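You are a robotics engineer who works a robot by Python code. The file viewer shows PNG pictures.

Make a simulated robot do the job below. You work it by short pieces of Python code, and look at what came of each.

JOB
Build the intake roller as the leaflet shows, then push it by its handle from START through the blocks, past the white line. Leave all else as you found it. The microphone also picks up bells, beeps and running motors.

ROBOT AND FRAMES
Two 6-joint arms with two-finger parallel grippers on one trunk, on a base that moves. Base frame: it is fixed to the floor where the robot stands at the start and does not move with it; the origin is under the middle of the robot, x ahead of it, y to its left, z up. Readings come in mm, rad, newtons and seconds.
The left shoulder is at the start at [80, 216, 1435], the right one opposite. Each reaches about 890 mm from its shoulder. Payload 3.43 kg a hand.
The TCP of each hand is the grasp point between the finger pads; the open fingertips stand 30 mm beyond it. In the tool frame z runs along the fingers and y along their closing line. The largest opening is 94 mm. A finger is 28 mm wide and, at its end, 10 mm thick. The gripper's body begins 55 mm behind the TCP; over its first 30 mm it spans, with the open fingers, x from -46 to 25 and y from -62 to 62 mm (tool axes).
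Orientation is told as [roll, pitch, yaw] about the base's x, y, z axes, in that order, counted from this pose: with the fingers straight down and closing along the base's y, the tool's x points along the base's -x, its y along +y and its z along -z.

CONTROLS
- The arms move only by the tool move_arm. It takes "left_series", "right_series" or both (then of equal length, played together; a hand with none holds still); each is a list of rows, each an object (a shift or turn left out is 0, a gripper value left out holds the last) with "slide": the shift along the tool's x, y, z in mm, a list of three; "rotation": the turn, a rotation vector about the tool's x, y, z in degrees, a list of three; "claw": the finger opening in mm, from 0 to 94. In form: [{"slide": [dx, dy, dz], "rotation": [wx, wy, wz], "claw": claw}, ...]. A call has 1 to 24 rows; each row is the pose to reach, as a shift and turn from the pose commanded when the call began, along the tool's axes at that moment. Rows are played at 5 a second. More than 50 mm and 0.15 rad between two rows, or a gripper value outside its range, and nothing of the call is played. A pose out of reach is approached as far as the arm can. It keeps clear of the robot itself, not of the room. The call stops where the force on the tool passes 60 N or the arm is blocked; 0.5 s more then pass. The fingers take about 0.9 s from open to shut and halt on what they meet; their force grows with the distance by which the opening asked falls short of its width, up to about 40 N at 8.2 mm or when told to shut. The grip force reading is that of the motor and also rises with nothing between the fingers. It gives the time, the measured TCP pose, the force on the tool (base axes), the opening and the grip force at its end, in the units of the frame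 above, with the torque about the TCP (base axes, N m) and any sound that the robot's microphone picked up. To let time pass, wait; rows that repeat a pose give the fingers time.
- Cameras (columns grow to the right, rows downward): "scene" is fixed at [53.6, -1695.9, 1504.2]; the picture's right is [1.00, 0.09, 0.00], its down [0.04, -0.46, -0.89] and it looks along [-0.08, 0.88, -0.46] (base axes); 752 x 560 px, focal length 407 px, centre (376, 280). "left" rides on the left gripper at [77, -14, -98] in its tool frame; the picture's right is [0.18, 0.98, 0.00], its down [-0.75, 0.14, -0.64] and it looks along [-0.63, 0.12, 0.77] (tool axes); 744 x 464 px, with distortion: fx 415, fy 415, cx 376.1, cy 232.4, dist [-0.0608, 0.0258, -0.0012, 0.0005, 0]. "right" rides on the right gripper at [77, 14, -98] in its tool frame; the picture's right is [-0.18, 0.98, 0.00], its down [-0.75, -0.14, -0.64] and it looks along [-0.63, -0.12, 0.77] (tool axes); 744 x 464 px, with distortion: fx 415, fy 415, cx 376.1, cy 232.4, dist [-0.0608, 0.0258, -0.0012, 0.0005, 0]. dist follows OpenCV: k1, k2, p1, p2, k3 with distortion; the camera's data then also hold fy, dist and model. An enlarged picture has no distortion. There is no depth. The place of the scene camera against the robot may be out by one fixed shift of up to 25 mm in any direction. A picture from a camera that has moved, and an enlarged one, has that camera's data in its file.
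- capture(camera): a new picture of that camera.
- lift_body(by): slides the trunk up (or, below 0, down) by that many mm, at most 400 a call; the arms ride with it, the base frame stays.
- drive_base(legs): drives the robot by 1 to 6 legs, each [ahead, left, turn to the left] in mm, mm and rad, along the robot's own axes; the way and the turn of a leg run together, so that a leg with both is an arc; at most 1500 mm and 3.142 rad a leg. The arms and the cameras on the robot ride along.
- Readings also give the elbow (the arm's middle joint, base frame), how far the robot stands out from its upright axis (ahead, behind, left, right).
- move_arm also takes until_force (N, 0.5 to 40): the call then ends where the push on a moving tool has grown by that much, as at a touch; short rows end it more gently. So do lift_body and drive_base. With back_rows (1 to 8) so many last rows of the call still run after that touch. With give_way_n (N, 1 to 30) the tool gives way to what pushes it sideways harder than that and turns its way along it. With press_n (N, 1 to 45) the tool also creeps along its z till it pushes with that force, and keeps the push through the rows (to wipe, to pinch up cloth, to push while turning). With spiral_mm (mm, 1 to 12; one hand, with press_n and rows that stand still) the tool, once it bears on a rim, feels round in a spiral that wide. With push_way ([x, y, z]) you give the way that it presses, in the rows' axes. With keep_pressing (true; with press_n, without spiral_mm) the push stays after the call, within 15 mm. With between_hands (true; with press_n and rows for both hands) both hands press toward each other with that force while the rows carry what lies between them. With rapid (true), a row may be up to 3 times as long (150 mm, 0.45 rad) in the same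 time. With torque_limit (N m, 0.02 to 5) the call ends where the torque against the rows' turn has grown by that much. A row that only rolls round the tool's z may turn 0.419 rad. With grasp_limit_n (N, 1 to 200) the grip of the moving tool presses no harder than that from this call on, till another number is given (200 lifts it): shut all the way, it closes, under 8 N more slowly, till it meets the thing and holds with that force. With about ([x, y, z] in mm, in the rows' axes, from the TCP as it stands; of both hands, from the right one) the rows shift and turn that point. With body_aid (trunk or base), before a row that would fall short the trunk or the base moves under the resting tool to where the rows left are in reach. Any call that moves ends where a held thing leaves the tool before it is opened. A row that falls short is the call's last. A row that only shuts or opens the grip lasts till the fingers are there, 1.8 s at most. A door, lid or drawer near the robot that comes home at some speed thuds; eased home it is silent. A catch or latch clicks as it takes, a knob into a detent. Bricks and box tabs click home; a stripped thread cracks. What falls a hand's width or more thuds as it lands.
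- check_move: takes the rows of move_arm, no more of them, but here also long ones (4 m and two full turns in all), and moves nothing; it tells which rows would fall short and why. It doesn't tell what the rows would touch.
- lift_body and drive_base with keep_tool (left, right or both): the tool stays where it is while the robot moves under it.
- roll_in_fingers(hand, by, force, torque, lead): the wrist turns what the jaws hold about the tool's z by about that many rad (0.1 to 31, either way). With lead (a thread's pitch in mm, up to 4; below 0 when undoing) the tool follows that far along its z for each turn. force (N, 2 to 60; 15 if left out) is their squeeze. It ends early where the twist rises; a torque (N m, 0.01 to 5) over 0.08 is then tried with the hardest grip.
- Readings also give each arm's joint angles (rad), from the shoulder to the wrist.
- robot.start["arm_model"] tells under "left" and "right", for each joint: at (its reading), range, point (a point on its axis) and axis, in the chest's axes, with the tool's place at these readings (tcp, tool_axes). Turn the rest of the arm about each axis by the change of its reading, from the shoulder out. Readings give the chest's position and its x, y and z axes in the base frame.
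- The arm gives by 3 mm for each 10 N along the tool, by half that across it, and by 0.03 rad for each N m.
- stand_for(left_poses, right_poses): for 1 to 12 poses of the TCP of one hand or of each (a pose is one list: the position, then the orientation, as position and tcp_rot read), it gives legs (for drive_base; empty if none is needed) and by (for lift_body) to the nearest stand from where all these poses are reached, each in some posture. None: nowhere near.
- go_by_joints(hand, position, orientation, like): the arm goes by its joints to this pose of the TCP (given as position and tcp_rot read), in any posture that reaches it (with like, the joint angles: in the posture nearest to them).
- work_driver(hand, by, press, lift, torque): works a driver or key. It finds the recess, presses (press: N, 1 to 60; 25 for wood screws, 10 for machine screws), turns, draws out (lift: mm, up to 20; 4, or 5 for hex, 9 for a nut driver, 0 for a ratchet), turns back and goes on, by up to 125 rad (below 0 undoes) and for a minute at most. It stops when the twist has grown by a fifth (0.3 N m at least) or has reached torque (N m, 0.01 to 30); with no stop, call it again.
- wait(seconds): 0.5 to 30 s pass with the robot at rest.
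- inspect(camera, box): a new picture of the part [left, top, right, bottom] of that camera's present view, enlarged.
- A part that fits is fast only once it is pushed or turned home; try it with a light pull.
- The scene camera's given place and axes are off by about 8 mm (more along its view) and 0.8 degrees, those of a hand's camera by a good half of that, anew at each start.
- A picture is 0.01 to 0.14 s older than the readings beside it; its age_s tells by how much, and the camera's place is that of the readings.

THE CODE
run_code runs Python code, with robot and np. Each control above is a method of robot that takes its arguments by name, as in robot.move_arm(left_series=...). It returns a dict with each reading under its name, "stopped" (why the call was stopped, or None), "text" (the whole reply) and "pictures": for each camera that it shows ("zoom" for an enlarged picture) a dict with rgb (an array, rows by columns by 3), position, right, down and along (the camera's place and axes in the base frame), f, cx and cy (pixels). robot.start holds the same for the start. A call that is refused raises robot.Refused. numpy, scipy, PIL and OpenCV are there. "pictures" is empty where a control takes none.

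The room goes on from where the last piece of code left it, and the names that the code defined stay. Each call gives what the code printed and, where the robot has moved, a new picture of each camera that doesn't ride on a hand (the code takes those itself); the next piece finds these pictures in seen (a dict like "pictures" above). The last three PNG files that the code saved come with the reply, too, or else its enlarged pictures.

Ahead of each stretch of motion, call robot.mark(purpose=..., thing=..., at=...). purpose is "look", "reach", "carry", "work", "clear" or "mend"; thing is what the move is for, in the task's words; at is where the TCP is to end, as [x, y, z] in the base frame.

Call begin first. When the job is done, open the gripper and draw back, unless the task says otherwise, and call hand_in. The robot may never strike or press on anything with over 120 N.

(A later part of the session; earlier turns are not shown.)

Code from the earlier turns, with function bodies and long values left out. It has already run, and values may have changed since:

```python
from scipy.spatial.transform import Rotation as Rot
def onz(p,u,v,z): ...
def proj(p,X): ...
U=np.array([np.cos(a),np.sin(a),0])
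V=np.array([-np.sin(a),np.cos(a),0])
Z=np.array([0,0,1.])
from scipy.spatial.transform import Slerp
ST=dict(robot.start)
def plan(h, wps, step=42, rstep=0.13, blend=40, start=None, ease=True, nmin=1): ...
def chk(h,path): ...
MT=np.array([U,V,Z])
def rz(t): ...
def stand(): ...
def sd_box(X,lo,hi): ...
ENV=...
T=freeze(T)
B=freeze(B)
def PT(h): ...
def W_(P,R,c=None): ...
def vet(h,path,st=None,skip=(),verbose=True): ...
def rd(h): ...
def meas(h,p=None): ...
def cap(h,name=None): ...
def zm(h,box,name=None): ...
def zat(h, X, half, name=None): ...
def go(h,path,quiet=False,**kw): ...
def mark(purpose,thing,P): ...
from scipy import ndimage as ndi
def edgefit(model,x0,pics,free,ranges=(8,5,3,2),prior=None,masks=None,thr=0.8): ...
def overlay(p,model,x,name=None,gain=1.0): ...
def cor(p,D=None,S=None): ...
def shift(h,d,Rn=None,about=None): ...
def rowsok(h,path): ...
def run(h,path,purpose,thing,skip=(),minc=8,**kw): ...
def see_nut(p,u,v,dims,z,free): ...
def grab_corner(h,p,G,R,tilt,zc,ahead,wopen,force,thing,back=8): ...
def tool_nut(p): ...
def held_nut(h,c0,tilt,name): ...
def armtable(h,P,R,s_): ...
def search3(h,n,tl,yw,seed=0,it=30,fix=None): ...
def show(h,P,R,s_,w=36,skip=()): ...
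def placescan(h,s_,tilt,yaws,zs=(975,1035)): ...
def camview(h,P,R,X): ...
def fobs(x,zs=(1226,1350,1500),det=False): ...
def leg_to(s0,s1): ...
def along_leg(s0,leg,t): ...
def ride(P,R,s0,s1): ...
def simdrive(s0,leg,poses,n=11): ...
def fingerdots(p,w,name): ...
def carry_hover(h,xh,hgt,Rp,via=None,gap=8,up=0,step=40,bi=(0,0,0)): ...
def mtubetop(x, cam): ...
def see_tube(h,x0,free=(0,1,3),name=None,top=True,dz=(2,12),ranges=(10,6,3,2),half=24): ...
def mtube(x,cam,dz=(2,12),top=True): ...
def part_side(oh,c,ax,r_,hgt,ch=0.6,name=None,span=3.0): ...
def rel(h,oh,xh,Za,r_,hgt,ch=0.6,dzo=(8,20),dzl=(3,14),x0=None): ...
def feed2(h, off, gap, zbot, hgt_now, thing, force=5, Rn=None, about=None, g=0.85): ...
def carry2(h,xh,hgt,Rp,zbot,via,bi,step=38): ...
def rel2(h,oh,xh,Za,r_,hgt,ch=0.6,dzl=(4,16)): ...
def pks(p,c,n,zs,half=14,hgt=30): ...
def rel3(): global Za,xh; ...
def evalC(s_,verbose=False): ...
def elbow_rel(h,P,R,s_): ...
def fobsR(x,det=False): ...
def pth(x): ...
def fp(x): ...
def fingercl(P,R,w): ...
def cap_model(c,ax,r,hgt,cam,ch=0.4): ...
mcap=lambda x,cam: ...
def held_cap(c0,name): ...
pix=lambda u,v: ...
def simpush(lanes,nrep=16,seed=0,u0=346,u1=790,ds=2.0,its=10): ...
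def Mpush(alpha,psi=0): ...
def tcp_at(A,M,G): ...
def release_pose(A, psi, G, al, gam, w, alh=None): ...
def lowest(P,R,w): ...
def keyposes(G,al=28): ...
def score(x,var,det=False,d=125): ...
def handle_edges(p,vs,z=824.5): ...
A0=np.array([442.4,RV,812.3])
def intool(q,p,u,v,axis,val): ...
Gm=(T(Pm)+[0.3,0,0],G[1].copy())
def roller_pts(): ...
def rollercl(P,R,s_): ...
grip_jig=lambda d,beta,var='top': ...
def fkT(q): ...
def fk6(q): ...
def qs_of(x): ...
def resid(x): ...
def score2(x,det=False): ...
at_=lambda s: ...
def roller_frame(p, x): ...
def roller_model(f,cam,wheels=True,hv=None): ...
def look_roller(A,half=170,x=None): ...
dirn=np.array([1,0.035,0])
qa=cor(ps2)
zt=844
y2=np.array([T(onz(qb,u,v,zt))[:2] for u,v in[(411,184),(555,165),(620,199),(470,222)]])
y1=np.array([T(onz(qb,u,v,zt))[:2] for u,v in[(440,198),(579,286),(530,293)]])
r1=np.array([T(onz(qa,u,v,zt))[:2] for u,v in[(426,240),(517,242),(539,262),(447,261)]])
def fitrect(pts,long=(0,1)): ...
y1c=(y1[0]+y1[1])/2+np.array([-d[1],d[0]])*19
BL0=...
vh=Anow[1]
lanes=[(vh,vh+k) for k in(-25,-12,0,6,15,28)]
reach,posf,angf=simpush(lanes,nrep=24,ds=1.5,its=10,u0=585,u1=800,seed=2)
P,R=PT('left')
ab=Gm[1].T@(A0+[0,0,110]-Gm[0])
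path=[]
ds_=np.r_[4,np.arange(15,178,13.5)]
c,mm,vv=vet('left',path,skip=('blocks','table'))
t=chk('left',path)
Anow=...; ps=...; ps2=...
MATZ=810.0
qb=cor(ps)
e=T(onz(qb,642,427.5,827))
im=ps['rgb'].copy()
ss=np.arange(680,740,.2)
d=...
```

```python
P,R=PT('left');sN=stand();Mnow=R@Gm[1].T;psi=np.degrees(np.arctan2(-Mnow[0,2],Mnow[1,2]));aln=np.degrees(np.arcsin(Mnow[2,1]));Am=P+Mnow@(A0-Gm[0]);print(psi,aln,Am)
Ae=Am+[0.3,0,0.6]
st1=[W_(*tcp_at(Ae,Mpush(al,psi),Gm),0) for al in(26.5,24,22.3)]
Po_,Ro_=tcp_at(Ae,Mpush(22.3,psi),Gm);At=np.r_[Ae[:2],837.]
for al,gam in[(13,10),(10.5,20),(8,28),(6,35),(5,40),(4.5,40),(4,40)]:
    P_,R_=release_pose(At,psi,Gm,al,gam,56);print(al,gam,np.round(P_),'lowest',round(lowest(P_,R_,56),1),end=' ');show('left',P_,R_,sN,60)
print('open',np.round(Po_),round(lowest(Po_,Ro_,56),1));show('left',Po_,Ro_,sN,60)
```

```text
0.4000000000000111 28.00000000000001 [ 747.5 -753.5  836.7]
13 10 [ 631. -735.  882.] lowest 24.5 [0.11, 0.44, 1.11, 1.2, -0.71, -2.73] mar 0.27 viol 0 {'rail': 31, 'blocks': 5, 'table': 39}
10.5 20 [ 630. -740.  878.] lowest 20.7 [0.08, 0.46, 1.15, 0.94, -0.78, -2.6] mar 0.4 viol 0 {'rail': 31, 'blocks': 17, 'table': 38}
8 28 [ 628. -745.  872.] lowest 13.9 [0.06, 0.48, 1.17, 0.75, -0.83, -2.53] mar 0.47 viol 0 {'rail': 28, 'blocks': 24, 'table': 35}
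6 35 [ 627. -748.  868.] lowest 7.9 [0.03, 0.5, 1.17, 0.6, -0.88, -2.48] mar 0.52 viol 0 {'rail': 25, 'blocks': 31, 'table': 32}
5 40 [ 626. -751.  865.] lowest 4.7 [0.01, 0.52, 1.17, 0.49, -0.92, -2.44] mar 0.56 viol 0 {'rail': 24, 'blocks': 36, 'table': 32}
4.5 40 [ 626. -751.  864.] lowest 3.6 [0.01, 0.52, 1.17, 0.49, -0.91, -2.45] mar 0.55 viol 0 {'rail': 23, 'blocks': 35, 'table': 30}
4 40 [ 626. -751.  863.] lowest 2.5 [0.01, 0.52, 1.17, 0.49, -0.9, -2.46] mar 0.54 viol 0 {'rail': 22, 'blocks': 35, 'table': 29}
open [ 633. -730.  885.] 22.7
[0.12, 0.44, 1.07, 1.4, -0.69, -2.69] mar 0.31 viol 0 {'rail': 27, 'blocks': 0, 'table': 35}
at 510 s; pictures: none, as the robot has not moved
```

```python
ENV['blocks']=lambda X:np.min([sd_box(X,(572,-532,800),(668,-481,849)),sd_box(X,(447,-532,800),(542,-478,849)),sd_box(X,(770,-830,800),(912,-560,849)),sd_box(X,(752,-830,800),(845,-783,849))],0)
seq=[(14,4),(13,11),(11.3,18),(9.3,25),(7.3,31.5),(5.6,37),(4.6,39.3),(4.2,40)]
st2=[]
for i,(al,gam) in enumerate(seq):
    P_,R_=release_pose(At,psi,Gm,al,gam,56)
    if i==0: R_=Rot.from_matrix(np.array([Ro_,R_])).mean([.45,.55]).as_matrix();P_=(P_+Po_)/2
    st2.append(W_(P_,R_,56))
path=st1+[W_(Po_,Ro_,56)]+st2
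c,mm,vv=vet('left',path,skip=('table',));print(rowsok('left',path),[round(lowest(T(a_),MT@b_,max(c_,25)),1) for a_,b_,c_ in path]);t=chk('left',path)
if c>10 and rowsok('left',path)[0] and 'every row' in t:
    mark('carry','intake roller',path[-1][0]);r=go('left',st1,quiet=True)
    r=go('left',[W_(Po_,Ro_,56)])
    if not r['stopped']: r=go('left',st2,until_force=12)
    print('M',np.round(T(ST['left_ft_torque']),3).tolist())
    ps=zat('scene',B(660,-720,840),170,'b.png');p=cap('left','a.png')
```

```text
left 12 rows; joint margin 0.23 (4, '[ 0.12  0.43  1.07  1.4  -0.68 -2.77]') reach viol 0 {'rail': (22, 11), 'blocks': (30, 2)}
(False, [np.float64(5.843178284960059), 0.17431405346954898]) [np.float64(32.6), np.float64(26.8), np.float64(22.7), np.float64(22.7), np.float64(22.8), np.float64(24.8), np.float64(22.3), np.float64(17.5), np.float64(11.5), np.float64(6.6), np.float64(4.0), np.float64(3.0)]
every row is in reach
at 510 s; pictures: scene
```

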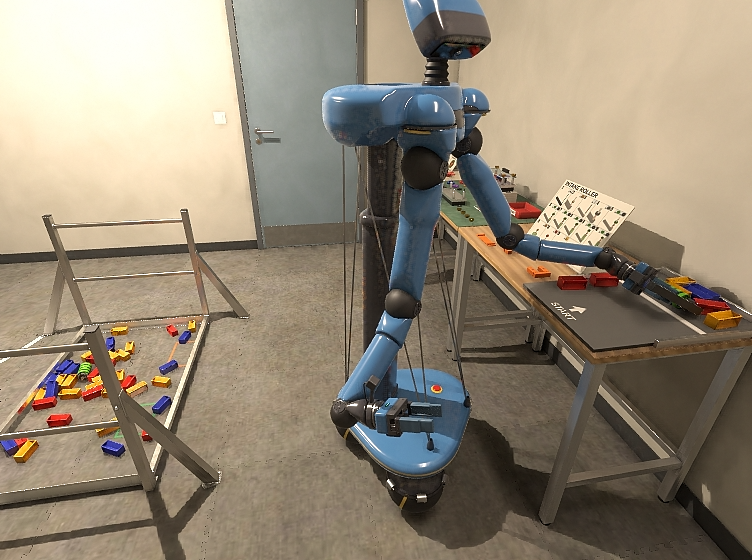

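```python
Pa_,Ra_=release_pose(At,psi,Gm,13,11,56);sl=Slerp([0,1],Rot.from_matrix(np.array([Ro_,Ra_])))
st2=[W_(Po_+(Pa_-Po_)*f,sl(f).as_matrix(),56) for f in(.2,.57,1)]+[W_(*release_pose(At,psi,Gm,al,gam,56),56) for al,gam in seq[2:]]
path=st1+[W_(Po_,Ro_,56)]+st2;print(rowsok('left',path));t=chk('left',path)
if rowsok('left',path)[0] and 'every row' in t:
    mark('carry','intake roller',path[-1][0]);r=go('left',st1+[W_(Po_,Ro_,56)])
    if not r['stopped']: r=go('left',st2,until_force=12)
    print('M',np.round(T(ST['left_ft_torque']),3).tolist())
    ps=zat('scene',B(660,-720,840),170,'b.png');p=cap('left','a.png')
```

```text
(True, [np.float64(5.843178284960059), 0.12705592171094302])
every row is in reach
chest moved [ 0.7  0.7 -0.6]
left t 510.8 stop None | meas [ 634.  -727.9  884.6] meas-cmd [ 0.5  1.8 -0.1] [0.  0.4 0.3] F [ 0.5 -0.1 -2.1] w 56.5 gf 1.0
  > stops so far: 1
left t 513.1 stop None | meas [ 625.3 -751.3  863.1] meas-cmd [-0.4 -0.3 -0.1] [-0.2  0.2  0.2] F [-0.2  1.6  0.7] w 56.5 gf 0.2
  > stops so far: 1
M [0.025, 0.013, 0.0]
at 513 s; pictures: scene, b.png, a.png
```

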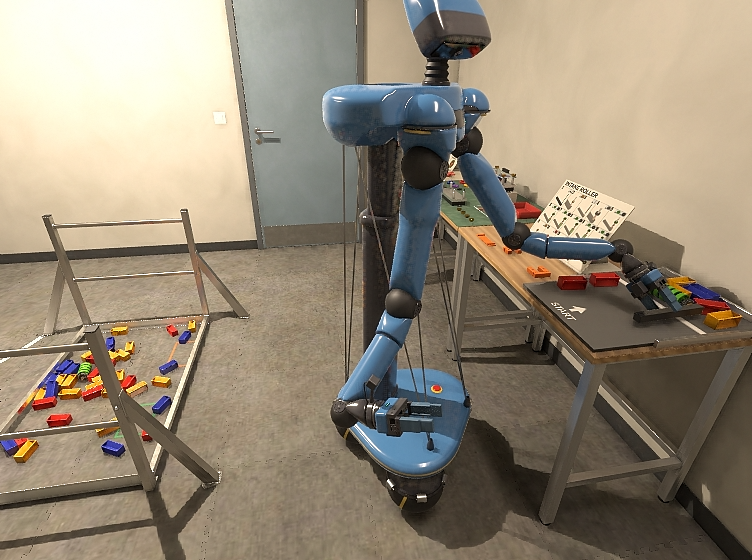

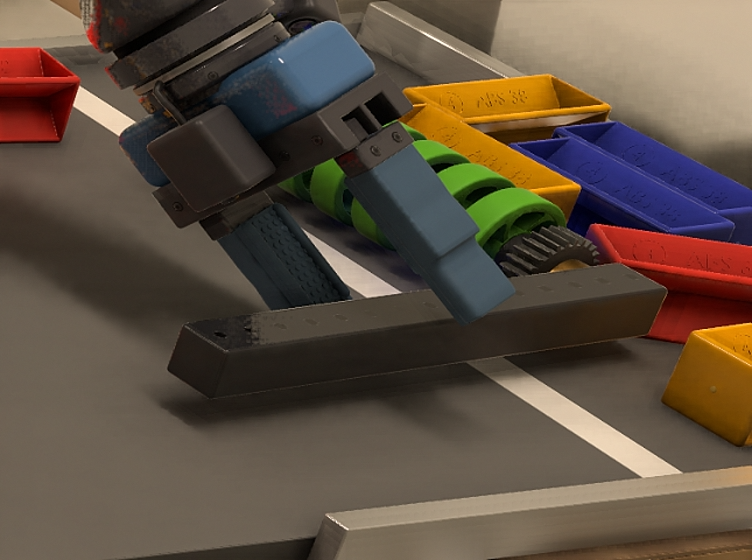

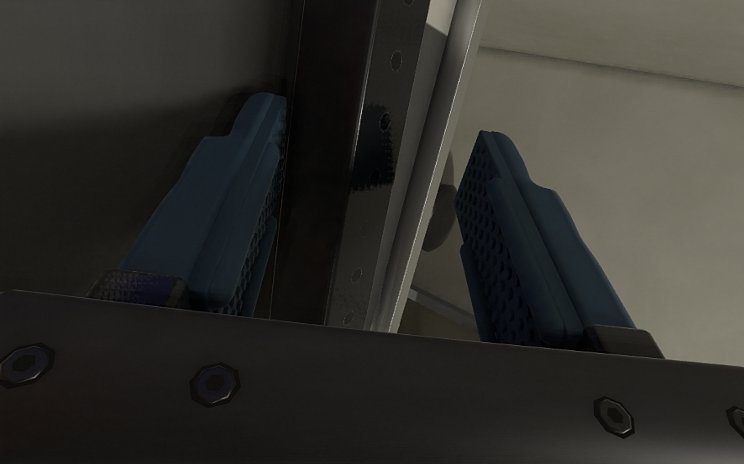

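```python
P,R=PT('left');d=np.array([.5,.87,0])
p1=[W_(P+d*s+[0,0,z],R,56) for s,z in((2,.4),(6,.7),(11,.7),(16,.7),(21,.7),(26,1.0))]
Pe=P+d*26+[0,0,1]
p2=plan('left',[W_(Pe+[-4,26,16],R,56),W_(Pe+[-40,70,80],R,70),W_((520,-610,1000),R,80)],start=W_(Pe,R)[:2],blend=25,step=32)
path=p1+p2
print([round(lowest(T(a_),MT@b_,c_)) for a_,b_,c_ in path])
run('left',path,'clear','intake roller',skip=('table',),minc=15)
ps=zat('scene',B(690,-690,830),200,'b.png');p=cap('left','a.png')
```

```text
[3, 4, 4, 4, 4, 4, 12, 29, 48, 68, 84, 98, 112, 126, 131]
left 15 rows; joint margin 0.45 (14, '[ 0.16  0.21  2.11  0.49 -1.52 -2.27]') reach viol 0 {'rail': (23, 4)}
left t 516.6 stop None | meas [ 517.9 -607.9 1000.5] meas-cmd [-2.1  2.1  0.5] [-0.2  0.   0.3] F [ 0.5 -0.  -0.7] w 79.3 gf 0.1
  > stops so far: 1
at 517 s; pictures: scene, b.png, a.png
```

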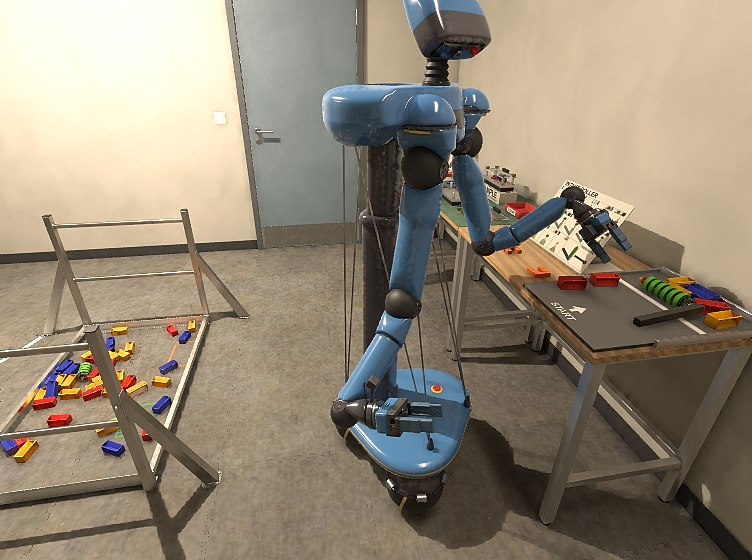

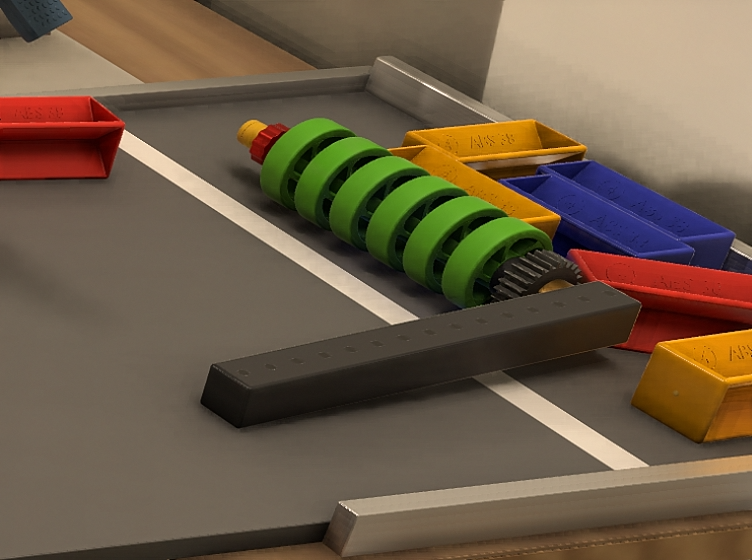

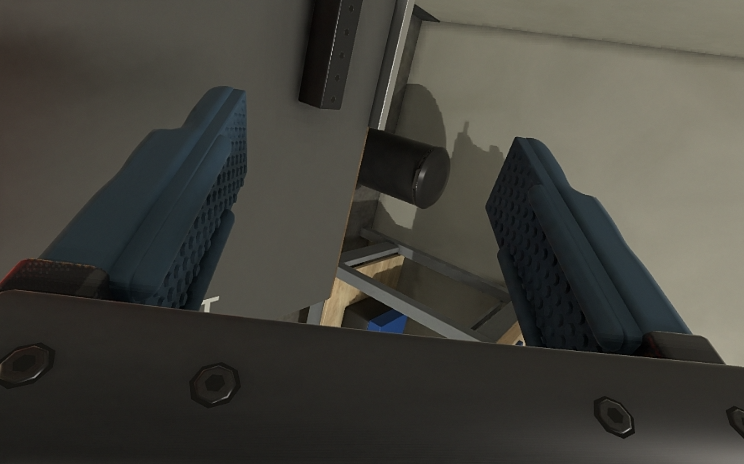

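```python
qb=cor(ps)
def mroll(x,cam):
    Ps=[];Ts=[];ax=B(np.sin(x[1]),np.cos(x[1]),0);o=B(x[0],-754,837)
    for k in range(6):
        for z in(48+23.1*k,52+23.1*k,56+23.1*k):
            c=o+ax*z;w=cam-c;w-=ax*(w@ax);dd=np.linalg.norm(w);w/=dd;n=np.cross(ax,w)
            for sg in(1,-1): Ps.append(c+27*(sg*n*np.sqrt(1-(27/dd)**2)+w*27/dd));Ts.append(ax)
    return np.array(Ps),np.array(Ts)
x,e=edgefit(mroll,np.array([750,0.]),[ps],(0,1),ranges=(14,8,4,2));print('axle u at first/last wheel',x[0]+48*np.sin(x[1]),x[0]+172*np.sin(x[1]),e);overlay(ps,mroll,x,'a.png',1.0)
print('cap tip',T(onz(qb,243,133,837)))
p=zm('scene',[440,160,660,300],'b.png');p=zat('scene',B(750,-570,837),50,'c.png')
```

```text
axle u at first/last wheel 754.8158425211373 746.0150711596665 0.5922205159173433
cap tip [ 736.4 -536.5  837. ]
at 517 s; pictures: a.png, b.png, c.png
```

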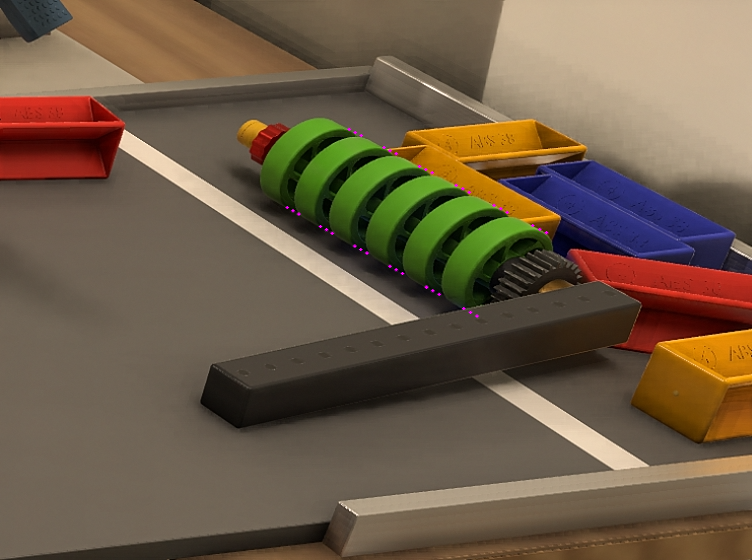

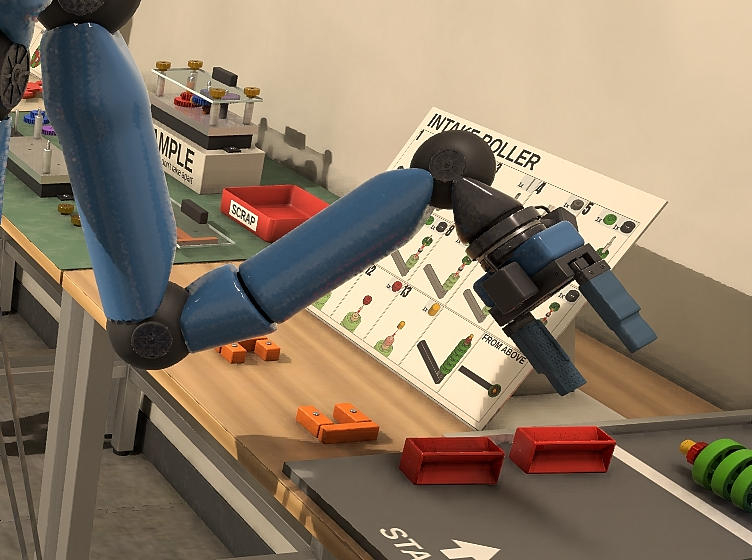

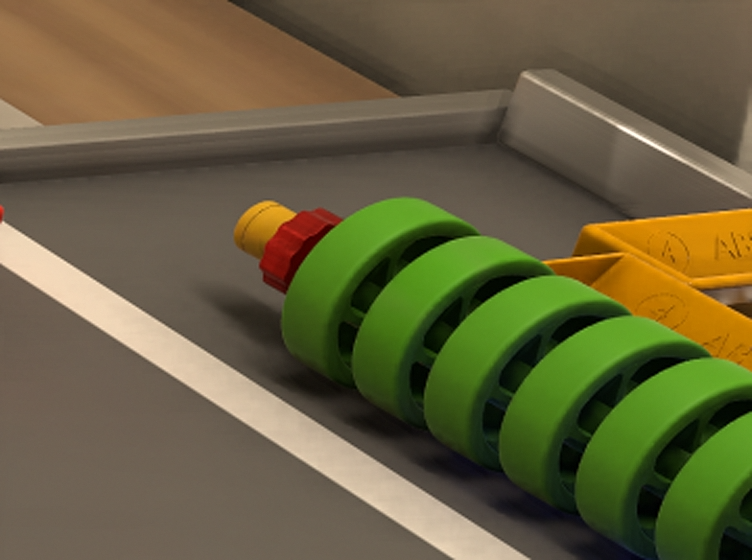

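Request:
hand_in()

```text
Handed in.
```

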